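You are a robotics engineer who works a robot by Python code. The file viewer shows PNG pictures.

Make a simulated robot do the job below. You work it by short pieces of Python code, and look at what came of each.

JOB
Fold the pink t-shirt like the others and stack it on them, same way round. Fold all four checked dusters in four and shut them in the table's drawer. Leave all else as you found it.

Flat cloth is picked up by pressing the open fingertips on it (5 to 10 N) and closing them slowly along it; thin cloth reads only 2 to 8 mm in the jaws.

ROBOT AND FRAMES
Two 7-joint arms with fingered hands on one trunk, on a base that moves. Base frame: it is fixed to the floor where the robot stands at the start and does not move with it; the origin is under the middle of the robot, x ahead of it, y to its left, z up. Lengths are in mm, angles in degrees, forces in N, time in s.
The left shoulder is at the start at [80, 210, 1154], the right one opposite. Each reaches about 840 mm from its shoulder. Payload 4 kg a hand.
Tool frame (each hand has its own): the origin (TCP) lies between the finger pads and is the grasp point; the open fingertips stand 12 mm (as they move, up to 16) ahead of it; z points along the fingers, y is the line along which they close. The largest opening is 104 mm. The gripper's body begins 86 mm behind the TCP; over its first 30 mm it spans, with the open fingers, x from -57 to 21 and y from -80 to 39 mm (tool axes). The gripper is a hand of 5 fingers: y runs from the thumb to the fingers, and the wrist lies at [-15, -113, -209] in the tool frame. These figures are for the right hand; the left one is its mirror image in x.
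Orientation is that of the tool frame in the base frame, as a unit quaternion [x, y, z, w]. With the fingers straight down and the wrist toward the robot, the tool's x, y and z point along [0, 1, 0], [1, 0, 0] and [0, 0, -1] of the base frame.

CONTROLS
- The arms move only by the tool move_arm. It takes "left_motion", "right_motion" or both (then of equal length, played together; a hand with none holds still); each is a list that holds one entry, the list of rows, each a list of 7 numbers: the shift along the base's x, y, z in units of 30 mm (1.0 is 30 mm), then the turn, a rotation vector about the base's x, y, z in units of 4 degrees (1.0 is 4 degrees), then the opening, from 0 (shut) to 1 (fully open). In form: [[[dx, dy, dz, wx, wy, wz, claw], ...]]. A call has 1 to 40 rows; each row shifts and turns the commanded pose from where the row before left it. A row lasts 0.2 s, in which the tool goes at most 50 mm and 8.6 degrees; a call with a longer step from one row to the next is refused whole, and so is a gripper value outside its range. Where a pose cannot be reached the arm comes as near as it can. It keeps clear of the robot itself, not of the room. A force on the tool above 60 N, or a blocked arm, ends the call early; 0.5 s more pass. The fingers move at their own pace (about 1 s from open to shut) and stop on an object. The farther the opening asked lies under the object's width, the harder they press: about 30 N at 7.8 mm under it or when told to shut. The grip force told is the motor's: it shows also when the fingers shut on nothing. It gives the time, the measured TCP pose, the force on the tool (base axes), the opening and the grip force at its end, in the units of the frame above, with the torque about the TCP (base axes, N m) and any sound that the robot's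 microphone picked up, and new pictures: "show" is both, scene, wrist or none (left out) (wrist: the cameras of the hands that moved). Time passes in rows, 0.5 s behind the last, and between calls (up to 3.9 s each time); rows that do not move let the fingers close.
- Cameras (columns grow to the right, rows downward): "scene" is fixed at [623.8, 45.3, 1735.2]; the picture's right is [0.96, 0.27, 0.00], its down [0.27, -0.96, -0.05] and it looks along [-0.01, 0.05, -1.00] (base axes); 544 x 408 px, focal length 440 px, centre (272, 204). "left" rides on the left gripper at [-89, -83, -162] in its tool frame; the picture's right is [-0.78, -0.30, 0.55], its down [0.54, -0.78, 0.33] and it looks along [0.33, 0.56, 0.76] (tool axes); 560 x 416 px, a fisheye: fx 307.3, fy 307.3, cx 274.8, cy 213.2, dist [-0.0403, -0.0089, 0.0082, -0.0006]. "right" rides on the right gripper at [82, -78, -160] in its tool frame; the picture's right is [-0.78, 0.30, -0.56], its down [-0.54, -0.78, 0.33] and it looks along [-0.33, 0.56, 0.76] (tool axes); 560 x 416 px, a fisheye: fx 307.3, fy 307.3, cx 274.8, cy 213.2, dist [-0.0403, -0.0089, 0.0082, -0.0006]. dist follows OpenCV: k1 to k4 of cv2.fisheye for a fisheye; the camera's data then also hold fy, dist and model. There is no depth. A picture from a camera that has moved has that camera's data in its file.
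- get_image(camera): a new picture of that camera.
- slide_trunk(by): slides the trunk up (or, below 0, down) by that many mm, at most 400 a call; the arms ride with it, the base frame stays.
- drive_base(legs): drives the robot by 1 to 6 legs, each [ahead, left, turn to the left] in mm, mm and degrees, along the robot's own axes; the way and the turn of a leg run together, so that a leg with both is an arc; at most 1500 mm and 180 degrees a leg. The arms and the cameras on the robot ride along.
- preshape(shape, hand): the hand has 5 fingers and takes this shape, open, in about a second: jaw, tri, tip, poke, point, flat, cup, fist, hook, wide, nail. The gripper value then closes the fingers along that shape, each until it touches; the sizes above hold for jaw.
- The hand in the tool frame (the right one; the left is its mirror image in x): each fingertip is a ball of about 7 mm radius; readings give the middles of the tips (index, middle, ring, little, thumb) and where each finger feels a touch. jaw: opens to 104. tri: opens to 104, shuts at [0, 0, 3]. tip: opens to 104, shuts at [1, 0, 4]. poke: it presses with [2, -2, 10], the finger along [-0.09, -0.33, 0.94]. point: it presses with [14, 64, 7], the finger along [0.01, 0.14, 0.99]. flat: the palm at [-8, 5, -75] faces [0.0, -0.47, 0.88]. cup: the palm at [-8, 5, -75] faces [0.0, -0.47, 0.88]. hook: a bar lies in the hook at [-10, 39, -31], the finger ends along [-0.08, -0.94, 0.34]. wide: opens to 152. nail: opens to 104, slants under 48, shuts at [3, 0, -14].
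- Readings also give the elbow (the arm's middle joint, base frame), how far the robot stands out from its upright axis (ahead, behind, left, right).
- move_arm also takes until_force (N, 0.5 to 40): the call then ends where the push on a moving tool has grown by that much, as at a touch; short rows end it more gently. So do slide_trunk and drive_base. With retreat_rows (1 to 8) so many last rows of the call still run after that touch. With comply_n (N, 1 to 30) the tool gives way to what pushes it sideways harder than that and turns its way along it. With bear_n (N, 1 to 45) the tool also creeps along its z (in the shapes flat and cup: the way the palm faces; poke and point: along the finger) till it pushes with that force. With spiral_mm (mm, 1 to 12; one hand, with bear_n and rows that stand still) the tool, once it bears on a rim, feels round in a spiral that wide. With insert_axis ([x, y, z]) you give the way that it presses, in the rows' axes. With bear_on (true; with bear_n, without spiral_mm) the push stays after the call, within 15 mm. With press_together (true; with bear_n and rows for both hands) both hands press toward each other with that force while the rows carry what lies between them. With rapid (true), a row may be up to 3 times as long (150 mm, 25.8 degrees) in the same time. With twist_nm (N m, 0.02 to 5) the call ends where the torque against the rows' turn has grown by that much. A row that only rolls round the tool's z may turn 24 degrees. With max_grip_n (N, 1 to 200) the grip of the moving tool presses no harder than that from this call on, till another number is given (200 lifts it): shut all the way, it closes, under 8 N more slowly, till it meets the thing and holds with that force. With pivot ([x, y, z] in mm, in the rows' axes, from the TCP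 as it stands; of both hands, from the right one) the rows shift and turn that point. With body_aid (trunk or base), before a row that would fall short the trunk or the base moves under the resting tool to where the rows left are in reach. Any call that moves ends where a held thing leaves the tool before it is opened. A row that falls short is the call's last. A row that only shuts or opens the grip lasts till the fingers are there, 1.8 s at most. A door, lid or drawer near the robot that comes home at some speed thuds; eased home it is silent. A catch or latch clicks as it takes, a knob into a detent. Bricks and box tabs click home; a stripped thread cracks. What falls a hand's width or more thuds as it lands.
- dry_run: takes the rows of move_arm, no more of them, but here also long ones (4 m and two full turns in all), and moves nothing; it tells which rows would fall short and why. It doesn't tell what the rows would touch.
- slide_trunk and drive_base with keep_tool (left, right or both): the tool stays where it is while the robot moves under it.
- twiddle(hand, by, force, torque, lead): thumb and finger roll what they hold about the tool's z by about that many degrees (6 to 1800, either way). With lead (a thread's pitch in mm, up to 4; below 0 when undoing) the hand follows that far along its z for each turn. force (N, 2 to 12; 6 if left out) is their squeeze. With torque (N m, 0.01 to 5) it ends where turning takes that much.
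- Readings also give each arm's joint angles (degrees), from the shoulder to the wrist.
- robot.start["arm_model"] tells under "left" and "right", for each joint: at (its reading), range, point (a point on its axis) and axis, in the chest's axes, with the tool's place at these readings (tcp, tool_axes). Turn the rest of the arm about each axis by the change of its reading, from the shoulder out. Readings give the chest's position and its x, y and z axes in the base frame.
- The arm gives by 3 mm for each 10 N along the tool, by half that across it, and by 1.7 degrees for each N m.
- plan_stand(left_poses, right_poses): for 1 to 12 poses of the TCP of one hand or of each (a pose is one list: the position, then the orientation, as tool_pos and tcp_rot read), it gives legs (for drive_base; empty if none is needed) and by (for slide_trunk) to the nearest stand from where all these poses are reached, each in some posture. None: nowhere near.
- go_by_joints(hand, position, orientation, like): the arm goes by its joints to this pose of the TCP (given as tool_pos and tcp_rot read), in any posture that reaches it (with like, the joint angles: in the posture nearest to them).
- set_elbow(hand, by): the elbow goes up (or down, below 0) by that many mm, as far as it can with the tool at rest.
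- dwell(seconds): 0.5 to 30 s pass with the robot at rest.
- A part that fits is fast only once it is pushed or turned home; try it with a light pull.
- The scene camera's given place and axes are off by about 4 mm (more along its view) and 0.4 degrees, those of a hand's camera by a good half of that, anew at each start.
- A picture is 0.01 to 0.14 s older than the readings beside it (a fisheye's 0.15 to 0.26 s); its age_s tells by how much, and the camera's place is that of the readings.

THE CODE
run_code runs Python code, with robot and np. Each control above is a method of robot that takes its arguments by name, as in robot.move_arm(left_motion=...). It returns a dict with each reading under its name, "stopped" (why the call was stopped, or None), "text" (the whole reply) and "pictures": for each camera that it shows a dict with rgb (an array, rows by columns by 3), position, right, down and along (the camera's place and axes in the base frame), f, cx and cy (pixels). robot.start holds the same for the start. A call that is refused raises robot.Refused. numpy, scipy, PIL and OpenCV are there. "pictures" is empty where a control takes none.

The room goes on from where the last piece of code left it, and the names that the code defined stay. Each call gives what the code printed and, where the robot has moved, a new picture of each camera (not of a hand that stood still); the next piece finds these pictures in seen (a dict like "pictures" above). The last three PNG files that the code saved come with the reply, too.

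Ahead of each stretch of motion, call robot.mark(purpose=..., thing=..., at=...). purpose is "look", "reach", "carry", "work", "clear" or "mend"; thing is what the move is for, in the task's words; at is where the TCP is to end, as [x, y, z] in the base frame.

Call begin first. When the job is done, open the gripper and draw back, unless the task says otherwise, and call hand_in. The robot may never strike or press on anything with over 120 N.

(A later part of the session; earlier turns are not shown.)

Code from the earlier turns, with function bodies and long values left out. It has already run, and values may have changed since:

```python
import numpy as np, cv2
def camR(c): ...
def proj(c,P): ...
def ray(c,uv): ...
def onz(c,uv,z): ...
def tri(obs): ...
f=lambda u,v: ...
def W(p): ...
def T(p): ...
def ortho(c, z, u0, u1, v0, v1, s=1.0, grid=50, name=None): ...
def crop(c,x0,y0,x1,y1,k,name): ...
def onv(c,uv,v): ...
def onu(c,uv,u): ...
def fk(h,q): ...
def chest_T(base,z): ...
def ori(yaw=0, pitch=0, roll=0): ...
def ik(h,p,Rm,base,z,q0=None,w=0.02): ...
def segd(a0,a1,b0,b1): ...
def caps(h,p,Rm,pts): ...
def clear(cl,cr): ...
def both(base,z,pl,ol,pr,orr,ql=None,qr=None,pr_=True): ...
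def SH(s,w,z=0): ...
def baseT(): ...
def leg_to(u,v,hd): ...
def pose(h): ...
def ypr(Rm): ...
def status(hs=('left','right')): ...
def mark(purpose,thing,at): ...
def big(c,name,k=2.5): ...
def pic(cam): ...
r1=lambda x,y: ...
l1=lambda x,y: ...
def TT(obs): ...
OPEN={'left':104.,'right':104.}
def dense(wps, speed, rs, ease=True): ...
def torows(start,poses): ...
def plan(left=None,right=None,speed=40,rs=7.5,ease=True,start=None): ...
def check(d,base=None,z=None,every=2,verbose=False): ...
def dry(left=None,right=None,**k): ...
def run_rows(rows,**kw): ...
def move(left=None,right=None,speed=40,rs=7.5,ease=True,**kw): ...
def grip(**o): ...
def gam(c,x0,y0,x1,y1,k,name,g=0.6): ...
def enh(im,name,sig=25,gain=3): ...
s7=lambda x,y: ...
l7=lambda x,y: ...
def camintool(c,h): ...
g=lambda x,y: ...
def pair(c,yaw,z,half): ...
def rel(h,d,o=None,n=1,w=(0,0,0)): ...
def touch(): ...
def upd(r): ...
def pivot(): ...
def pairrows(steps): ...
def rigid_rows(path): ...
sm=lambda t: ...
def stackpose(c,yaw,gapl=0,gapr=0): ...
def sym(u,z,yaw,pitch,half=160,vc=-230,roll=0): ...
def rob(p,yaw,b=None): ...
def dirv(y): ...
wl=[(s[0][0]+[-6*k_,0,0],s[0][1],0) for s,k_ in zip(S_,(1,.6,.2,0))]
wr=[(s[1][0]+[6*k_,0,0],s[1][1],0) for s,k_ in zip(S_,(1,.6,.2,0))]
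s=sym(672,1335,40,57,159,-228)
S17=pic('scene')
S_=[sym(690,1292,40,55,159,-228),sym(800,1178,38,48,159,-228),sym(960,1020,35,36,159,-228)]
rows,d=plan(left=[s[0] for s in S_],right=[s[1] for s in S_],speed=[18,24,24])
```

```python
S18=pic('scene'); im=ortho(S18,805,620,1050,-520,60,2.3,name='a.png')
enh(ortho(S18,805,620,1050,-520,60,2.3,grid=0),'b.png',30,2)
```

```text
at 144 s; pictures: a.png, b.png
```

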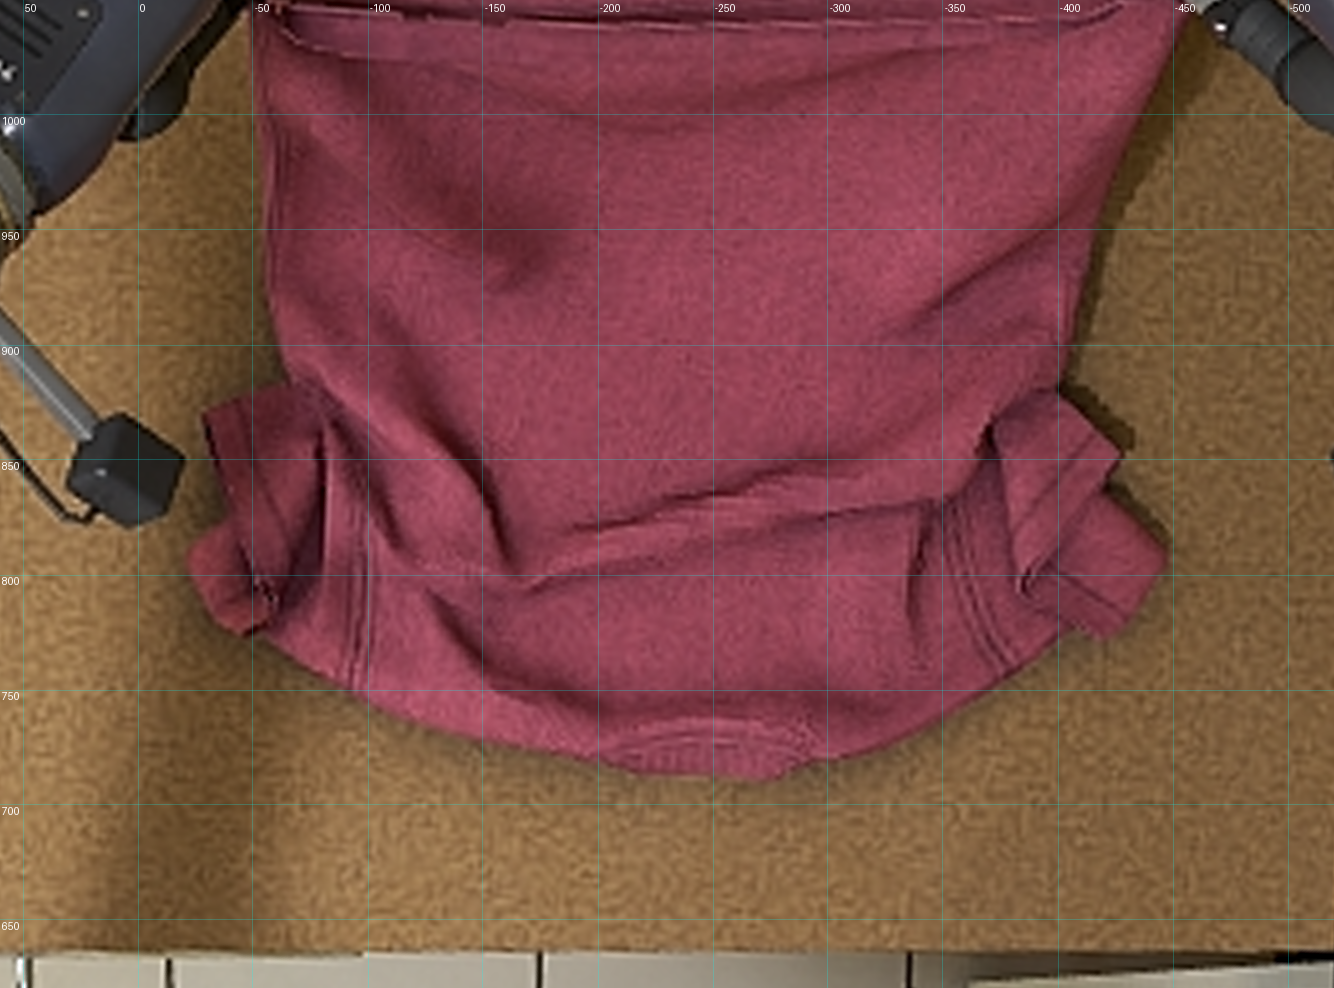

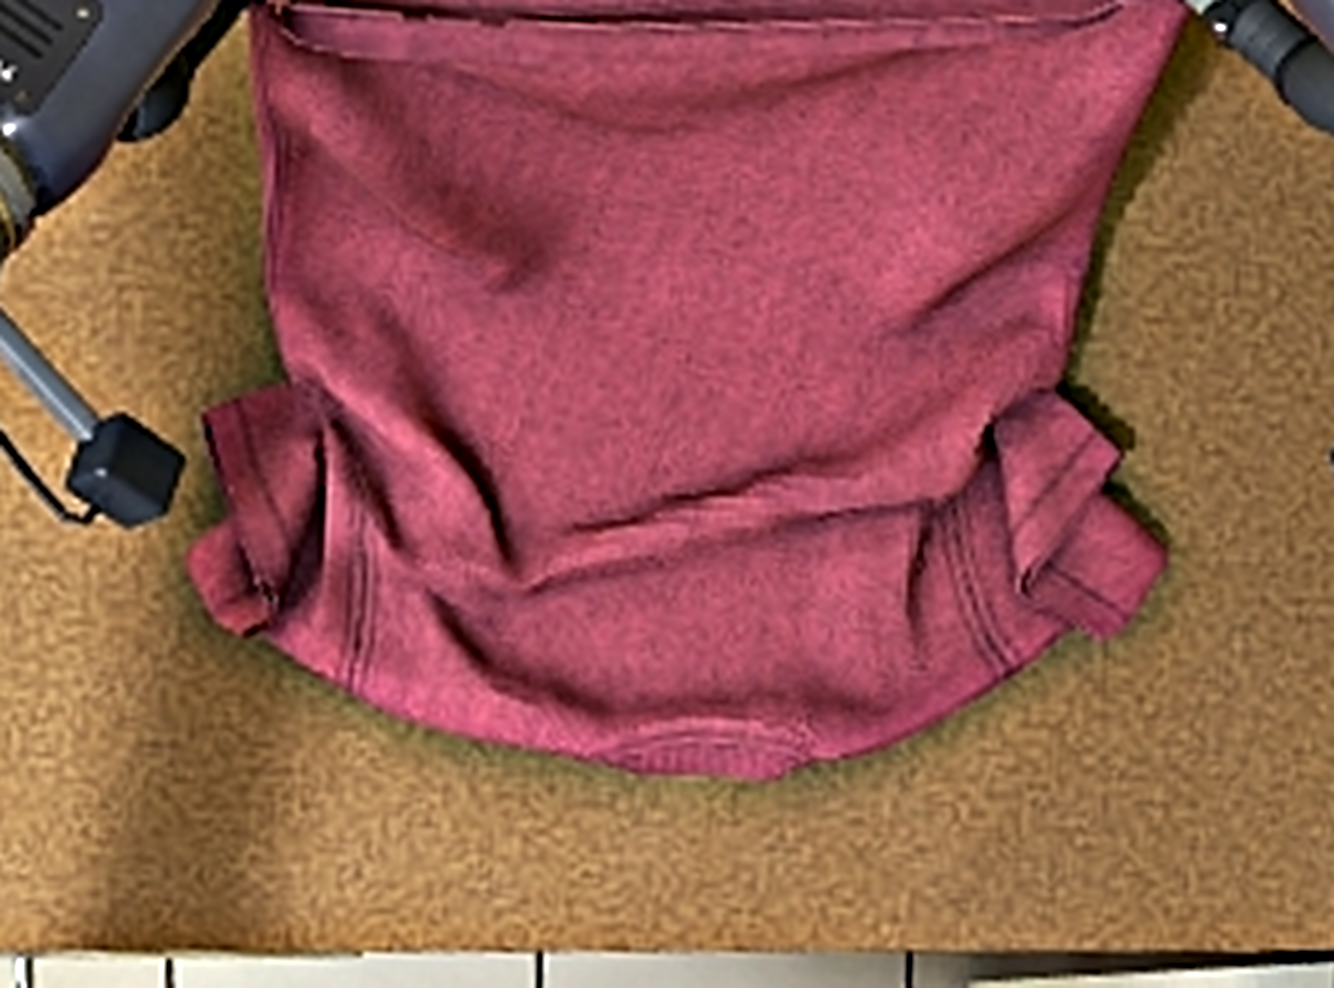

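```python
S_=[sym(810,1180,38,48,159,-228),sym(690,1315,41,56,159,-228),sym(630,1330,46,57,159,-228),sym(610,1268,48,54,159,-228)]
rows,d=plan(left=[s[0] for s in S_],right=[s[1] for s in S_],speed=[34,30,18,16]); check(d)
print(robot.dry_run(left_motion=[rows['left']],right_motion=[rows['right']])['text'][:600])
```

```text
rows 21 clear (273, ('fing', 'fing'), 16) {'left': {'err': 0, 'elbz': 986, 'umax': 978, 'vmin': -92, 'wristtop': 1409, 'q': [37, 45, 1, 130, 89, -90, -5]}, 'right': {'err': 0, 'elbz': 973, 'umax': 978, 'vmin': -624, 'wristtop': 1409, 'q': [30, 48, 21, 134, 89, -105, -1]}}
every row is in reach
left fingertips at the last pose, as now bent (base frame): [[605.0, 111.0, 1273.0], [617.0, 127.0, 1275.0], [617.0, 146.0, 1270.0], [617.0, 163.0, 1279.0], [604.0, 123.0, 1275.0]]
right fingertips at the last pose, as now bent (base frame): [[700.0, -169.0, 1277.0], [714.0, -178.0, 1275.0], [726.0, -190.0, 1272.0], [736.0, -205.0, 1281.0], [697.0, -181.0, 1270.0]]
at 144 s; pictures: scene
```

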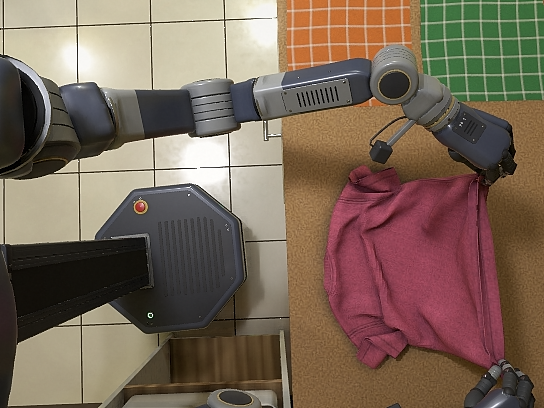

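```python
mark('mend','pink t-shirt',(610,-69,1268))
run_rows(rows); status()
S18=pic('scene'); crop(S18,220,110,400,408,3.5,'a.png')
```

```text
>> left joints allow a turn about the tool's z of: [150.0, -40.0] | right joints allow a turn about the tool's z of: [20.0, -150.0]
t 148.5 stopped None base [ 248.2 -231.3    3.5] chest z 1224.8
  left [ 610.3  -69.5 1268.3] ypr [-48.   54.1   0.3] w 0.8 g 29.8 F [ 1.1 -3.6  0.4] q [ 37  45   2 132  90 -90  -3] elb [469. 113. 999.]
  right [ 610.5 -386.7 1268.5] ypr [48.3 53.8 -0. ] w 4.6 g 30.2 F [-3.  -0.3 -0.5] q [ 41  47  13 134  94 -98   1] elb [ 512.8 -555.3 1005. ]
at 148 s; pictures: scene, right, left, a.png
```

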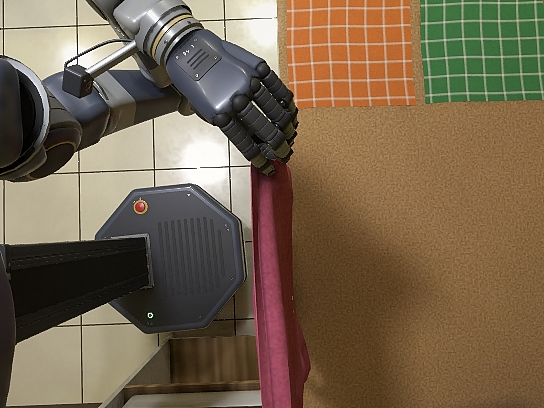

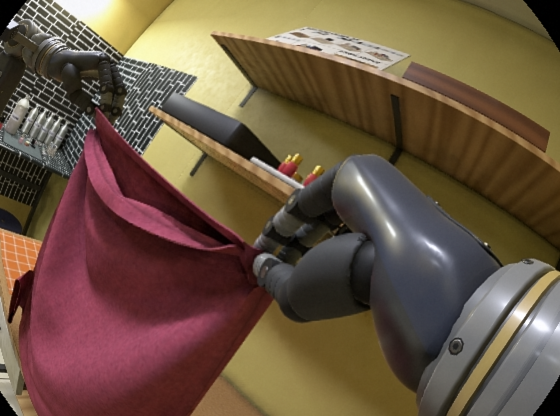

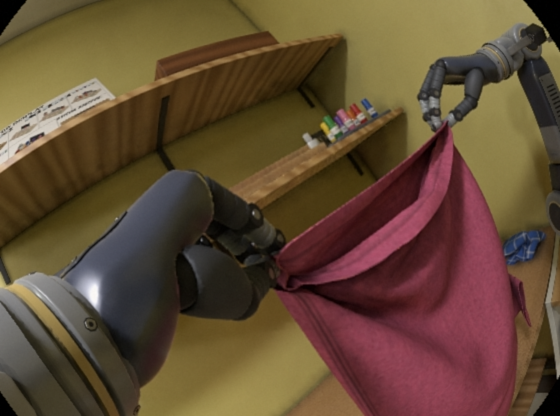

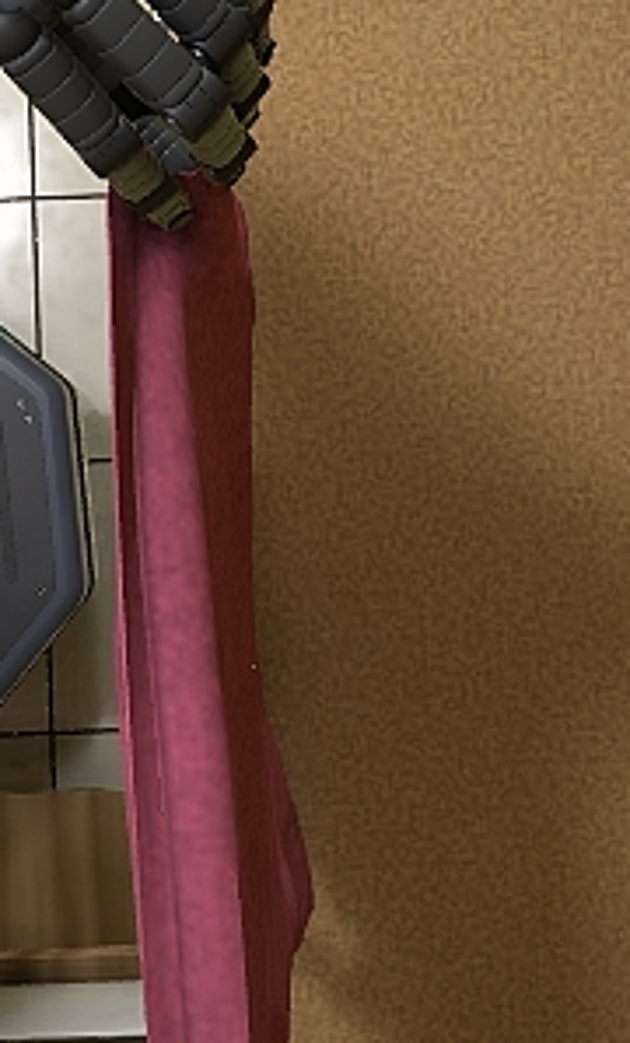

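```python
mark('work','pink t-shirt',(1160,-69,822))
S_=[sym(700,1250,43,54,159,-228),sym(810,1168,38,48,159,-228),sym(960,1020,35,36,159,-228)]
rows,d=plan(left=[s[0] for s in S_],right=[s[1] for s in S_],speed=[20,26,26]); 
run_rows(rows); status()
S18=pic('scene'); im=ortho(S18,805,600,1050,-520,60,2.3,name='a.png')
```

```text
>> left joints allow a turn about the tool's z of: [60.0, -170.0] | right joints allow a turn about the tool's z of: [200.0, -90.0]
t 153.5 stopped None base [ 248.2 -231.3    3.5] chest z 1224.8
  left [ 960.1  -67.5 1020.5] ypr [-34.8  35.9  -0.2] w 0.7 g 30.3 F [ 1.  -3.   0.3] q [ 14  47 -14  64  60 -53 -48] elb [ 513.    50.6 1006. ]
  right [ 959.4 -387.4 1019.1] ypr [35.  36.1 -0. ] w 4.6 g 30.1 F [-1.5 -0.5 -0.7] q [ 19  41  -6  72  55 -58 -48] elb [ 523.1 -484.1  986. ]
at 154 s; pictures: scene, right, left, a.png
```

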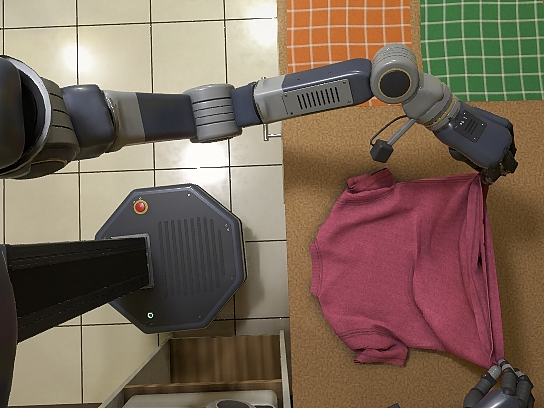

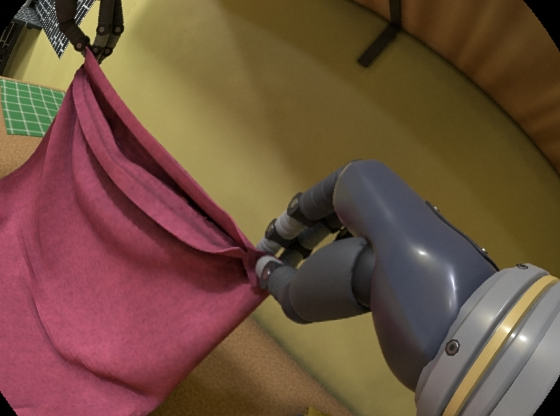

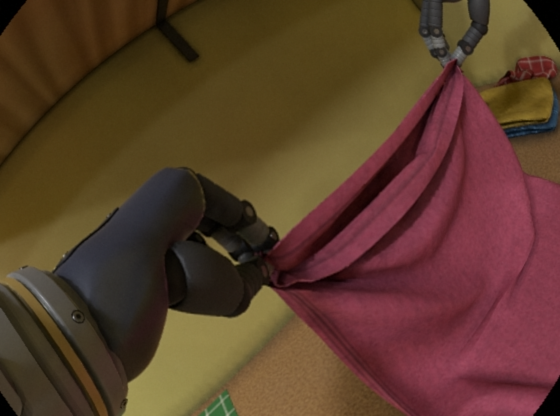

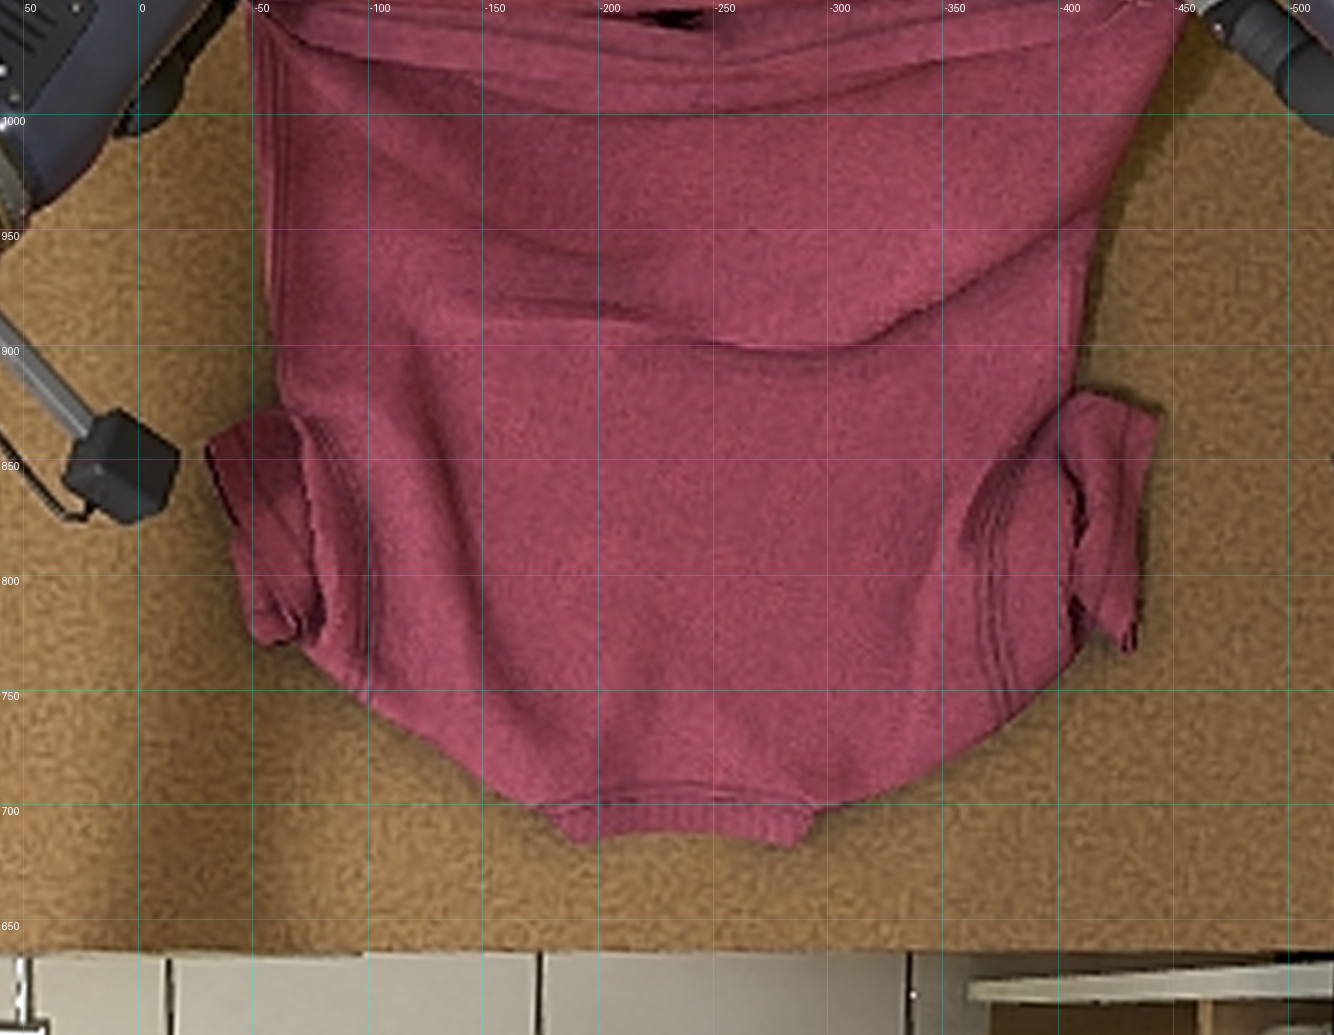

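```python
l=leg_to(420,-230,3.5); l[2]=0; print(l)
r=upd(robot.drive_base(legs=[l],keep_tool='both')); print(r['stopped']); status()
S_=[sym(1080,905,33,28,160,-228),sym(1160,838,32,22,161,-228),sym(1174,819,32,20,162,-228)]
rows,d=plan(left=[s[0] for s in S_],right=[s[1] for s in S_],speed=[26,20,10]); check(d)
print(robot.dry_run(left_motion=[rows['left']],right_motion=[rows['right']])['text'][:300])
```

```text
[171.59972205570156, -9.157049223111681, 0]
None
t 158.0 stopped None base [ 422.9 -230.9    3.8] chest z 1225.5
  left [ 960.3  -67.3 1020.5] ypr [-34.8  35.9  -0.1] w 0.7 g 29.9 F [ 1.  -4.  -1.3] q [ 25  19 -16 106  53 -67 -39] elb [558.8  29.6 936. ]
  right [ 959.1 -387.1 1019.4] ypr [35.  36.1 -0. ] w 4.6 g 29.8 F [ 1.2 -0.6  0. ] q [ 26  14  -4 112  54 -72 -42] elb [ 568.3 -454.5  930. ]
rows 15 clear (271, ('hand', 'hand'), 12) {'left': {'err': 2, 'elbz': 939, 'umax': 1218, 'vmin': -93, 'wristtop': 1175, 'q': [2, 64, -7, 2, 73, -34, -84]}, 'right': {'err': 0, 'elbz': 932, 'umax': 1218, 'vmin': -574, 'wristtop': 1173, 'q': [12, 52, -5, 25, 58, -40, -69]}}
every row is in reach
left fingertips at the last pose, as now bent (base frame): [[1145.0, 286.0, 818.0], [1153.0, 304.0, 818.0], [1147.0, 322.0, 819.0], [1148.0, 338.0, 831.0], [1143.0, 297.0, 824.0]]
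right fingertips at the last pose, as now bent (base frame): [[1243.0, 3.0, 819.0], [1254.0, -11.
at 158 s; pictures: scene
```

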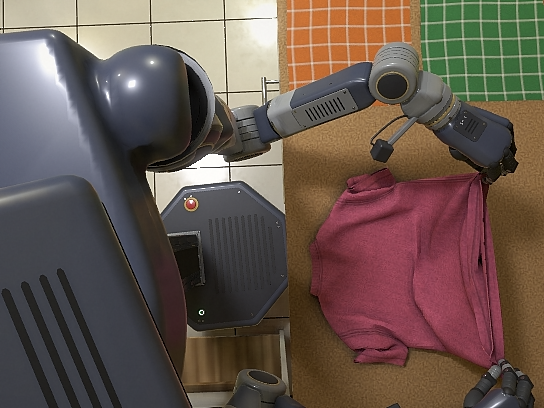

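```python
S_=[sym(1080,905,32,31,160,-228),sym(1158,840,29,27,161,-228),sym(1172,820,28,26,162,-228)]
rows,d=plan(left=[s[0] for s in S_],right=[s[1] for s in S_],speed=[26,20,10]); check(d)
run_rows(rows); status()
S19=pic('scene'); im=ortho(S19,805,620,1240,-520,60,1.7,name='a.png')
```

```text
rows 15 clear (261, ('cam', 'cam'), 14) {'left': {'err': 0, 'elbz': 939, 'umax': 1209, 'vmin': -98, 'wristtop': 1174, 'q': [3, 55, -8, 15, 76, -31, -83]}, 'right': {'err': 0, 'elbz': 931, 'umax': 1209, 'vmin': -574, 'wristtop': 1172, 'q': [12, 46, -4, 32, 63, -35, -72]}}
  >> left joints allow a turn about the tool's z of: [10.0, -10.0] | right joints allow a turn about the tool's z of: [20.0, -30.0]
t 162.3 stopped None base [ 422.8 -230.9    3.8] chest z 1225.5
  left [1172.7  -65.9  819.7] ypr [-27.9  25.9  -0.4] w 0.7 g 30.3 F [ 0.  -3.2  0.4] q [  4  53 -11  21  74 -32 -78] elb [ 713.8   21.8 1028. ]
  right [1172.4 -389.4  819.7] ypr [27.9 25.9  0.1] w 4.6 g 30.5 F [-1.  -0.4  1.4] q [ 13  44  -5  36  61 -36 -69] elb [ 707.2 -463.4  994. ]
at 162 s; pictures: scene, right, left, a.png
```

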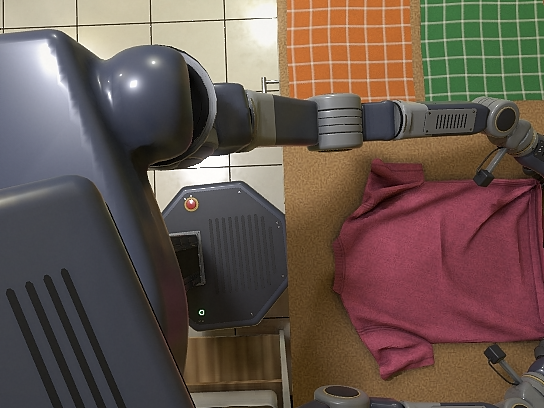

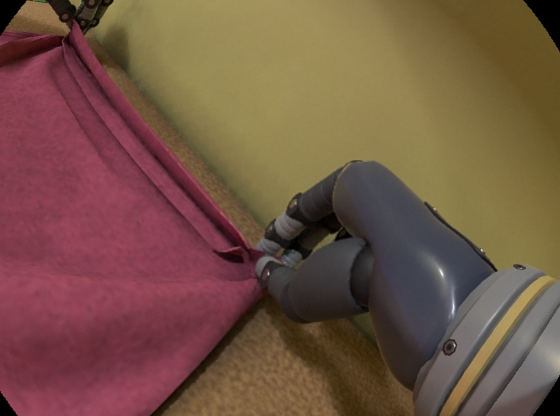

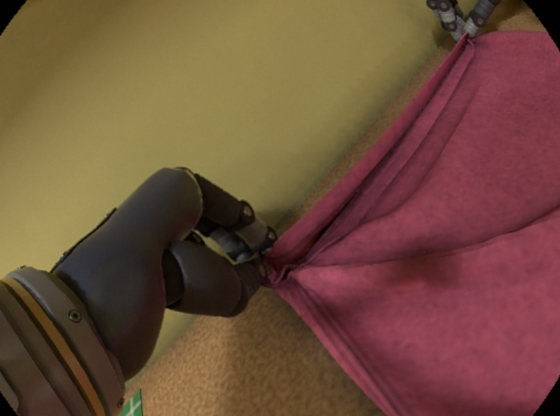

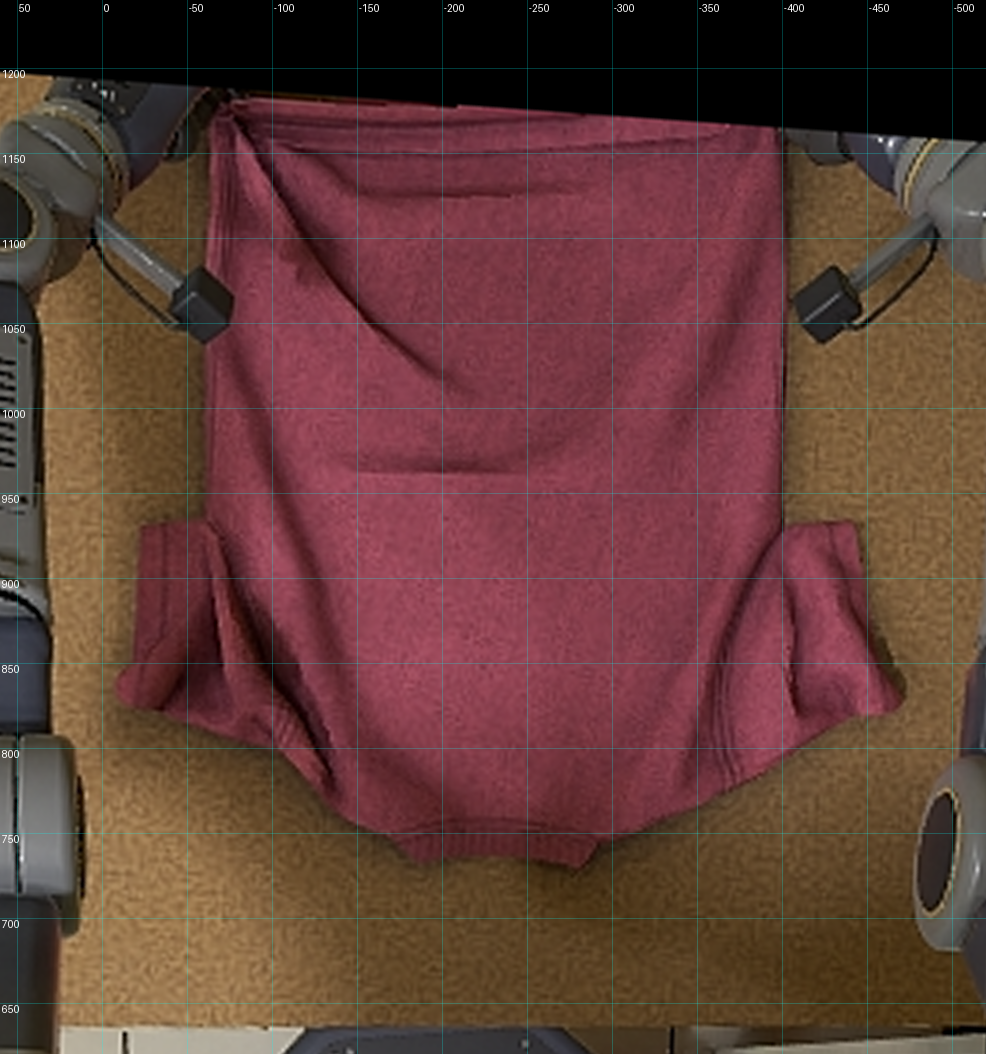

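```python
mark('clear','pink t-shirt',(1000,-20,930))
grip(left=[25,50],right=[25,50])
S_=[sym(1168,865,28,24,170,-228),sym(1090,930,35,14,200,-230),sym(960,935,50,5,215,-232)]
rows,d=plan(left=[s[0]+(60,) for s in S_],right=[s[1]+(60,) for s in S_],speed=[18,35,35]); check(d)
run_rows(rows); status()
S19=pic('scene'); im=ortho(S19,805,620,1240,-540,80,1.7,name='a.png')
R19=pic('right'); L19=pic('left'); ortho(R19,805,620,1260,-540,80,1.7,name='b.png'); ortho(L19,805,620,1260,-540,80,1.7,name='c1.png');
```

```text
>> left joints allow a turn about the tool's z of: [10.0, -10.0] | right joints allow a turn about the tool's z of: [20.0, -30.0]
rows 11 clear (261, ('cam', 'cam'), 0) {'left': {'err': 0, 'elbz': 981, 'umax': 1211, 'vmin': -96, 'wristtop': 1193, 'q': [29, 39, -26, 82, 51, -89, -46]}, 'right': {'err': 0, 'elbz': 965, 'umax': 1211, 'vmin': -609, 'wristtop': 1194, 'q': [32, 33, -14, 88, 45, -96, -50]}}
  >> left joints allow a turn about the tool's z of: [140.0, -230.0] | right joints allow a turn about the tool's z of: [250.0, -140.0]
t 167.5 stopped None base [ 422.8 -230.9    3.8] chest z 1225.1
  left [957.6 -17.1 931.1] ypr [-50.3   5.    0. ] w 60.5 g 0.1 F [-0.1 -1.6 -0.6] q [ 31  38 -28  84  51 -89 -45] elb [624.2  89.5 977. ]
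  right [ 957.6 -447.2  930.3] ypr [50.   5.   0.2] w 58.9 g 0.1 F [-1.1  0.9  0.2] q [ 32  32 -13  90  45 -97 -50] elb [ 640.6 -504.   960. ]
at 168 s; pictures: scene, right, left, a.png, b.png, c1.png
```

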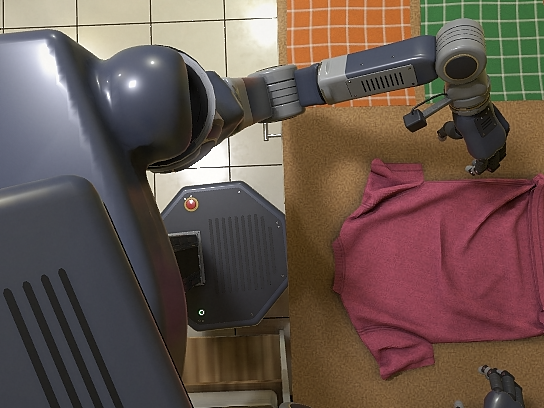

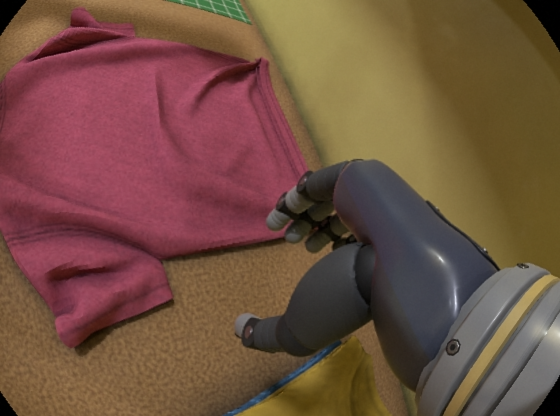

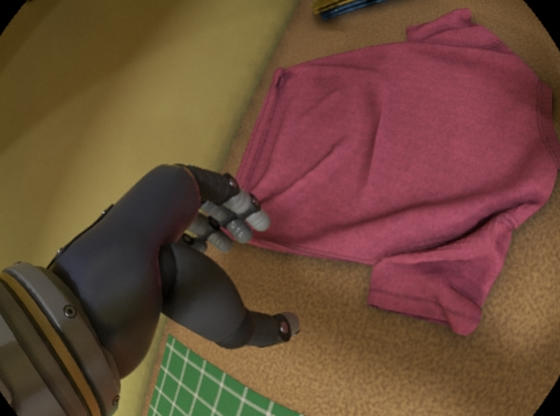

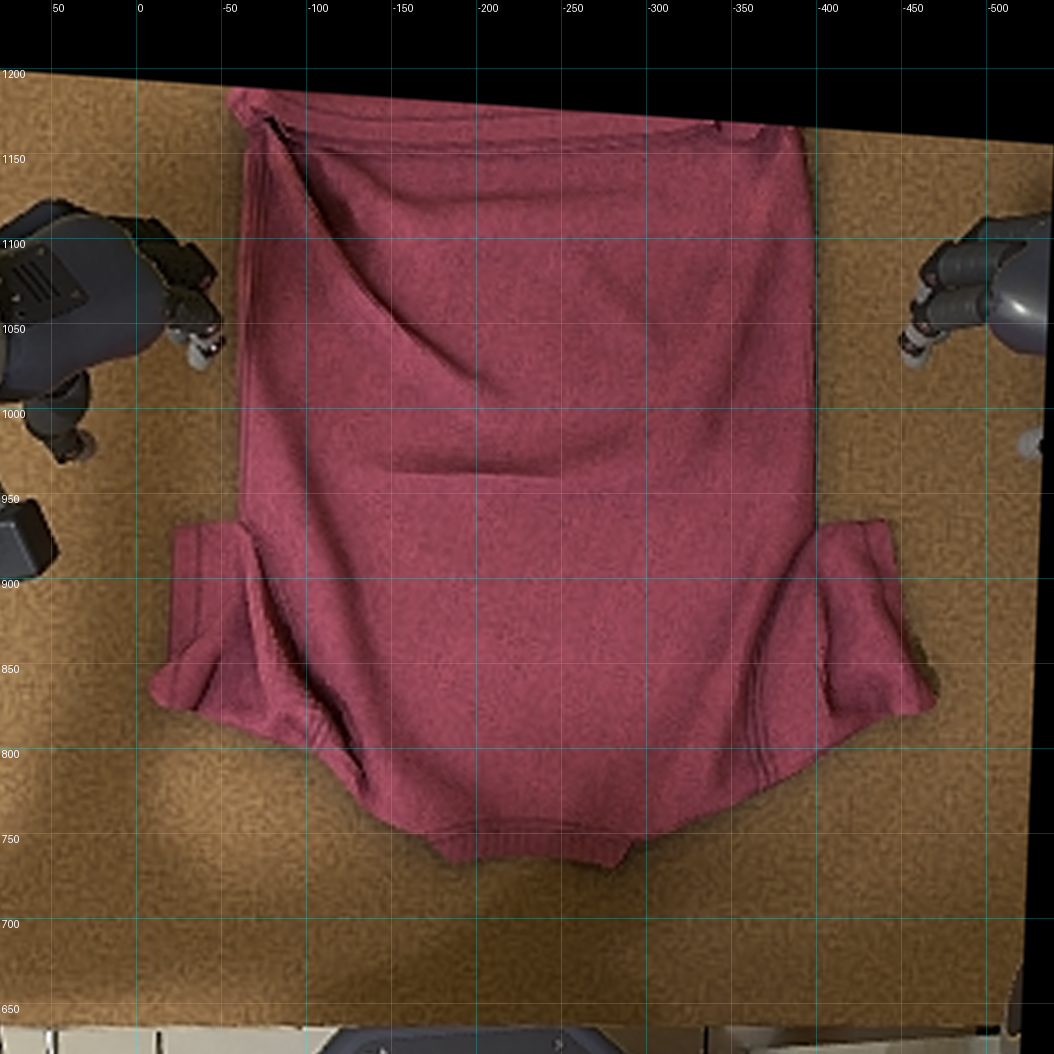

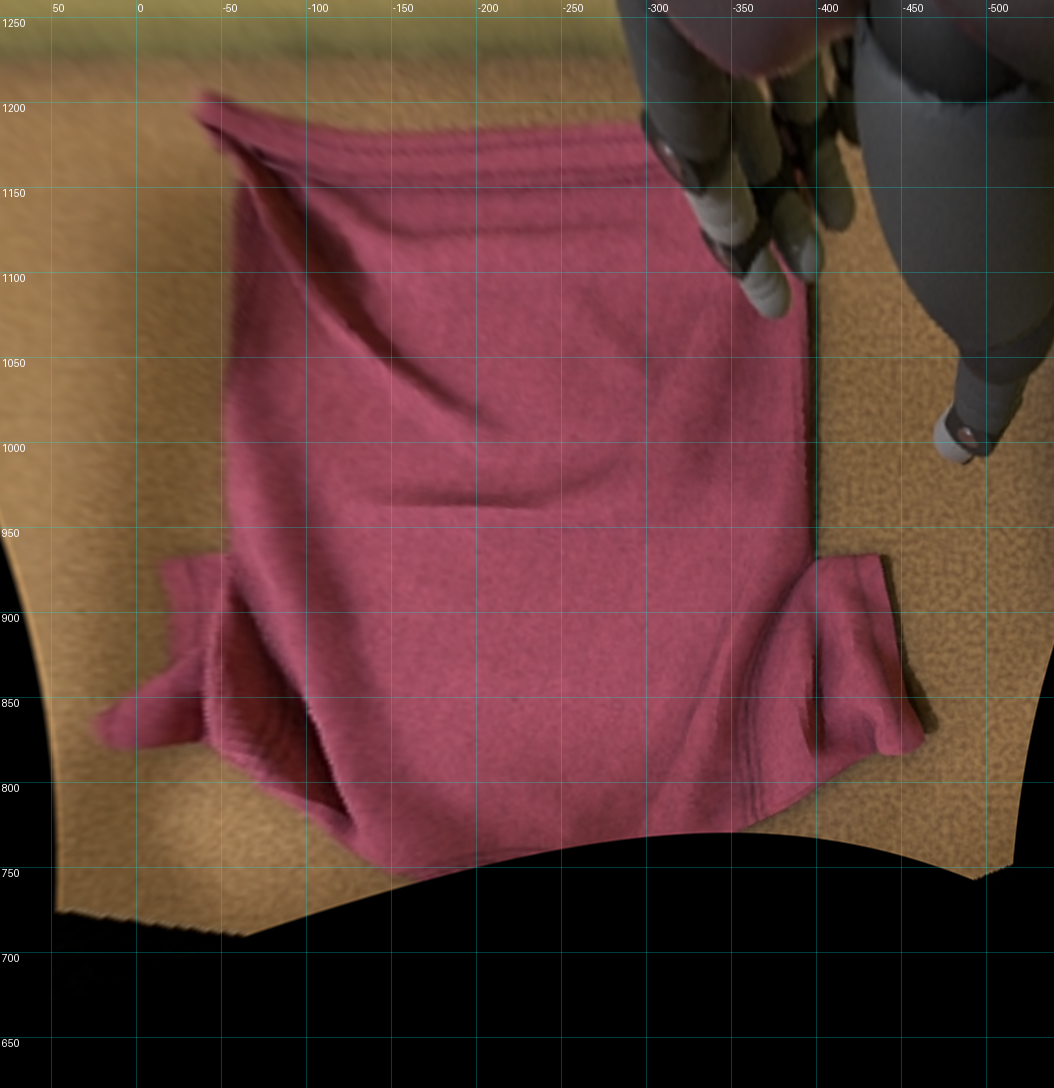

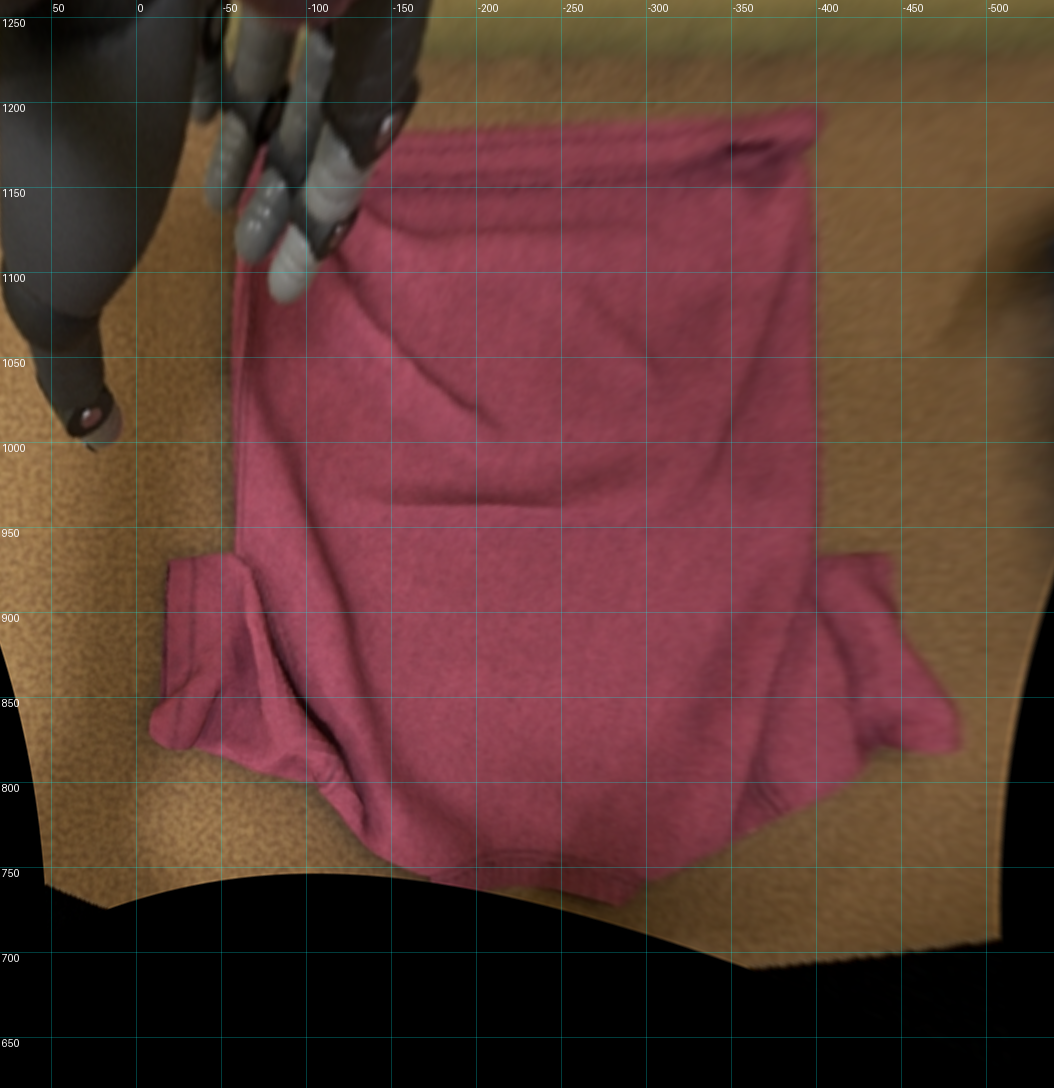

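```python
def unortho(c,z,u,v): return proj(c,W((u,v,z)))[0]
def tri_o(obs):
    # obs: (cam,z_used,u,v)
    p,e=tri([(c,unortho(c,z,u,v)) for c,z,u,v in obs]); return T(p),e
print('R tip',tri_o([(S19,805,826,-470),(R19,805,822,-463),(L19,805,822,-484)]))
print('L tip',tri_o([(S19,805,833,-8),(R19,805,830,25),(L19,805,830,-8)]))
print('L hem',tri_o([(S19,805,1182,-55),(R19,805,1200,-33)]))
print('R hem',tri_o([(L19,805,1195,-405),(S19,805,1180,-395)]))
def foldtest(base,z,far,near,side):
    ql=np.array([10,45,-10,60,10,-60,0.]); qr=np.array([10,30,10,90,20,-80,-30.])
    if side=='left': ql,qr=np.array([10,30,-10,90,20,-80,-30.]),np.array([10,45,10,60,10,-60,0.])
    for (pf,of),(pn,on) in zip(far,near):
        ql,qr=both(base,z,pf,of,pn,on,ql,qr) if side=='right' else both(base,z,pn,on,pf,of,ql,qr)
far=[((1145,-388,812),ori(-10,0,0)),((1145,-325,870),ori(-8,0,-22)),((1145,-265,825),ori(-5,0,-45))]
near=[((832,-455,814),ori(60,0)),((835,-325,955),ori(70,35)),((838,-165,830),ori(75,45))]
for base in [(430,-230,-30),(430,-150,-30),(440,-150,-20),(430,-120,-35)]:
    print(base); foldtest(base,1225,far,near,'right')
```

```text
R tip (array([ 822.6, -464.1,  817.2]), [array([-0.3, -0.8]), array([0.3, 1.3]), array([-0.4, -0.4])])
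L tip (array([829.6,  -8.9, 823.5]), [array([ 0.5, -0.9]), array([-0.6,  0.3]), array([ 0.5, -1.8])])
L hem (array([1176. ,  -57.5,  820.1]), [array([1.6, 0.4]), array([-1.6, -0.2])])
R hem (array([1177.9, -391.1,  814.4]), [array([ 1.8, -0.5]), array([ 1.7, -0.7])])
(430, -230, -30)
 L [  3  48 -13  40  -9 -55  31] 0 R [-10  27  -7  73  39 -88 -71] 0 clear (142, ('fore', 'hand')) elb z 1011 950
 L [ 16  39  -4  62  15 -61  15] 0 R [-18  26  -1  82  71 -88 -70] 0 clear (96, ('fore', 'hand')) elb z 980 947
 L [ 24  32   9  54  45 -55  -9] 0 R [ -39   25    0   52   87  -65 -101] 0 clear (33, ('fore', 'hand')) elb z 962 945
(430, -150, -30)
 L [ -6  64 -20  13  -7 -46  44] 0 R [ -3  33  -3  65  39 -93 -81] 0 clear (156, ('cam', 'hand')) elb z 1077 962
 L [ 10  45 -12  53  12 -55  28] 0 R [-11  30   5  76  71 -99 -75] 0 clear (126, ('fore', 'hand')) elb z 1000 957
 L [ 19  34   0  51  44 -45   2] 0 R [ -30   24    4   53   83  -77 -101] 0 clear (71, ('fore', 'hand')) elb z 966 944
(440, -150, -20)
 L [-19  69 -24   2  -4 -40  46] 17 R [  8  24   0  77  37 -98 -82] 0 clear (156, ('cam', 'hand')) elb z 1103 944
 L [ -2  52 -15  42  14 -51  30] 0 R [   1   22    6   88   73 -102  -73] 0 clear (132, ('fore', 'hand')) elb z 1025 940
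 L [  7  40  -3  43  46 -40   3] 0 R [-17  14   0  66  84 -76 -98] 0 clear (85, ('fore', 'hand')) elb z 982 930
(430, -120, -35)
 L [ -3  64 -20  12  -8 -46  46] 0 R [ -5  39  -2  55  38 -92 -85] 0 clear (156, ('cam', 'hand')) elb z 1077 981
 L [ 13  44 -12  54  11 -56  31] 0 R [ -14   36    8   67   70 -102  -79] 0 clear (130, ('fore', 'hand')) elb z 997 972
 L [ 22  32  -2  54  43 -44   5] 0 R [ -32   29    8   46   80  -82 -104] 0 clear (76, ('fore', 'hand')) elb z 962 954
at 168 s; pictures: none, as the robot has not moved
```

```python
mark('reach','pink t-shirt',(1156,-387,812))
upd(robot.preshape(shape='tip',hand='left')); OPEN['left']=104
l=leg_to(430,-180,-30); print(l)
r=upd(robot.drive_base(legs=[l])); status()
oF=ori(-8,6,0); oN=ori(62,1)
pF=np.array([1156,-387,850.]); pN=np.array([823,-464,850.])+28*dirv(62)
rows,d=plan(left=[(pF+[-10,5,25],oF,44),(pF,oF,44)],right=[(pN+[0,-15,35],ori(55),40),(pN,oN,40)],speed=[36,20]); check(d)
run_rows(rows); status()
R20=pic('right'); L20=pic('left'); ortho(L20,808,1050,1250,-480,-240,4.5,grid=25,name='a.png'); ortho(R20,812,740,960,-520,-280,4.5,grid=25,name='b.png');
```

```text
[-4.54422410609599, 51.954935341583536, -33.8]
t 170.6 stopped None base [ 434.1 -181.2  -29.6] chest z 1225.1
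  left [ 993.1 -295.2  930.6] ypr [-83.6   5.   -0. ] w 98.4 g 0.1 F [-1.9 -1.4 -0.4] q [ 31  38 -28  84  51 -88 -45] elb [773.5 -21.5 977. ]
  right [ 755.9 -653.5  930.1] ypr [16.4  5.   0.2] w 58.9 g 0.1 F [ 0.2  0.9 -0.8] q [ 32  32 -13  90  45 -97 -51] elb [ 459.3 -525.6  960. ]
rows 13 clear (123, ('cam', 'hand'), 8) {'left': {'err': 0, 'elbz': 980, 'umax': 1207, 'vmin': -480, 'wristtop': 1189, 'q': [1, 54, -27, 37, -8, -55, 46]}, 'right': {'err': 0, 'elbz': 959, 'umax': 899, 'vmin': -745, 'wristtop': 1189, 'q': [9, 34, -28, 74, 52, -90, -68]}}
  >> left joints allow a turn about the tool's z of: [70.0, -30.0] | right joints allow a turn about the tool's z of: [250.0, -120.0]
t 173.6 stopped None base [ 434.1 -181.2  -29.6] chest z 1225.1
  left [1155.9 -386.9  849.9] ypr [-8.2  5.9  0.2] w 43.8 g 0.0 F [-0.6  0.3 -0.1] q [  1  54 -25  38  -9 -56  45] elb [ 810.5 -138.4 1033. ]
  right [ 835.8 -439.   850. ] ypr [62.3  1.2 -0.1] w 39.8 g 0.1 F [ 0.1 -1.7 -0.4] q [  9  34 -28  75  51 -91 -68] elb [ 509.6 -499.7  965. ]
at 174 s; pictures: scene, right, left, a.png, b.png
```

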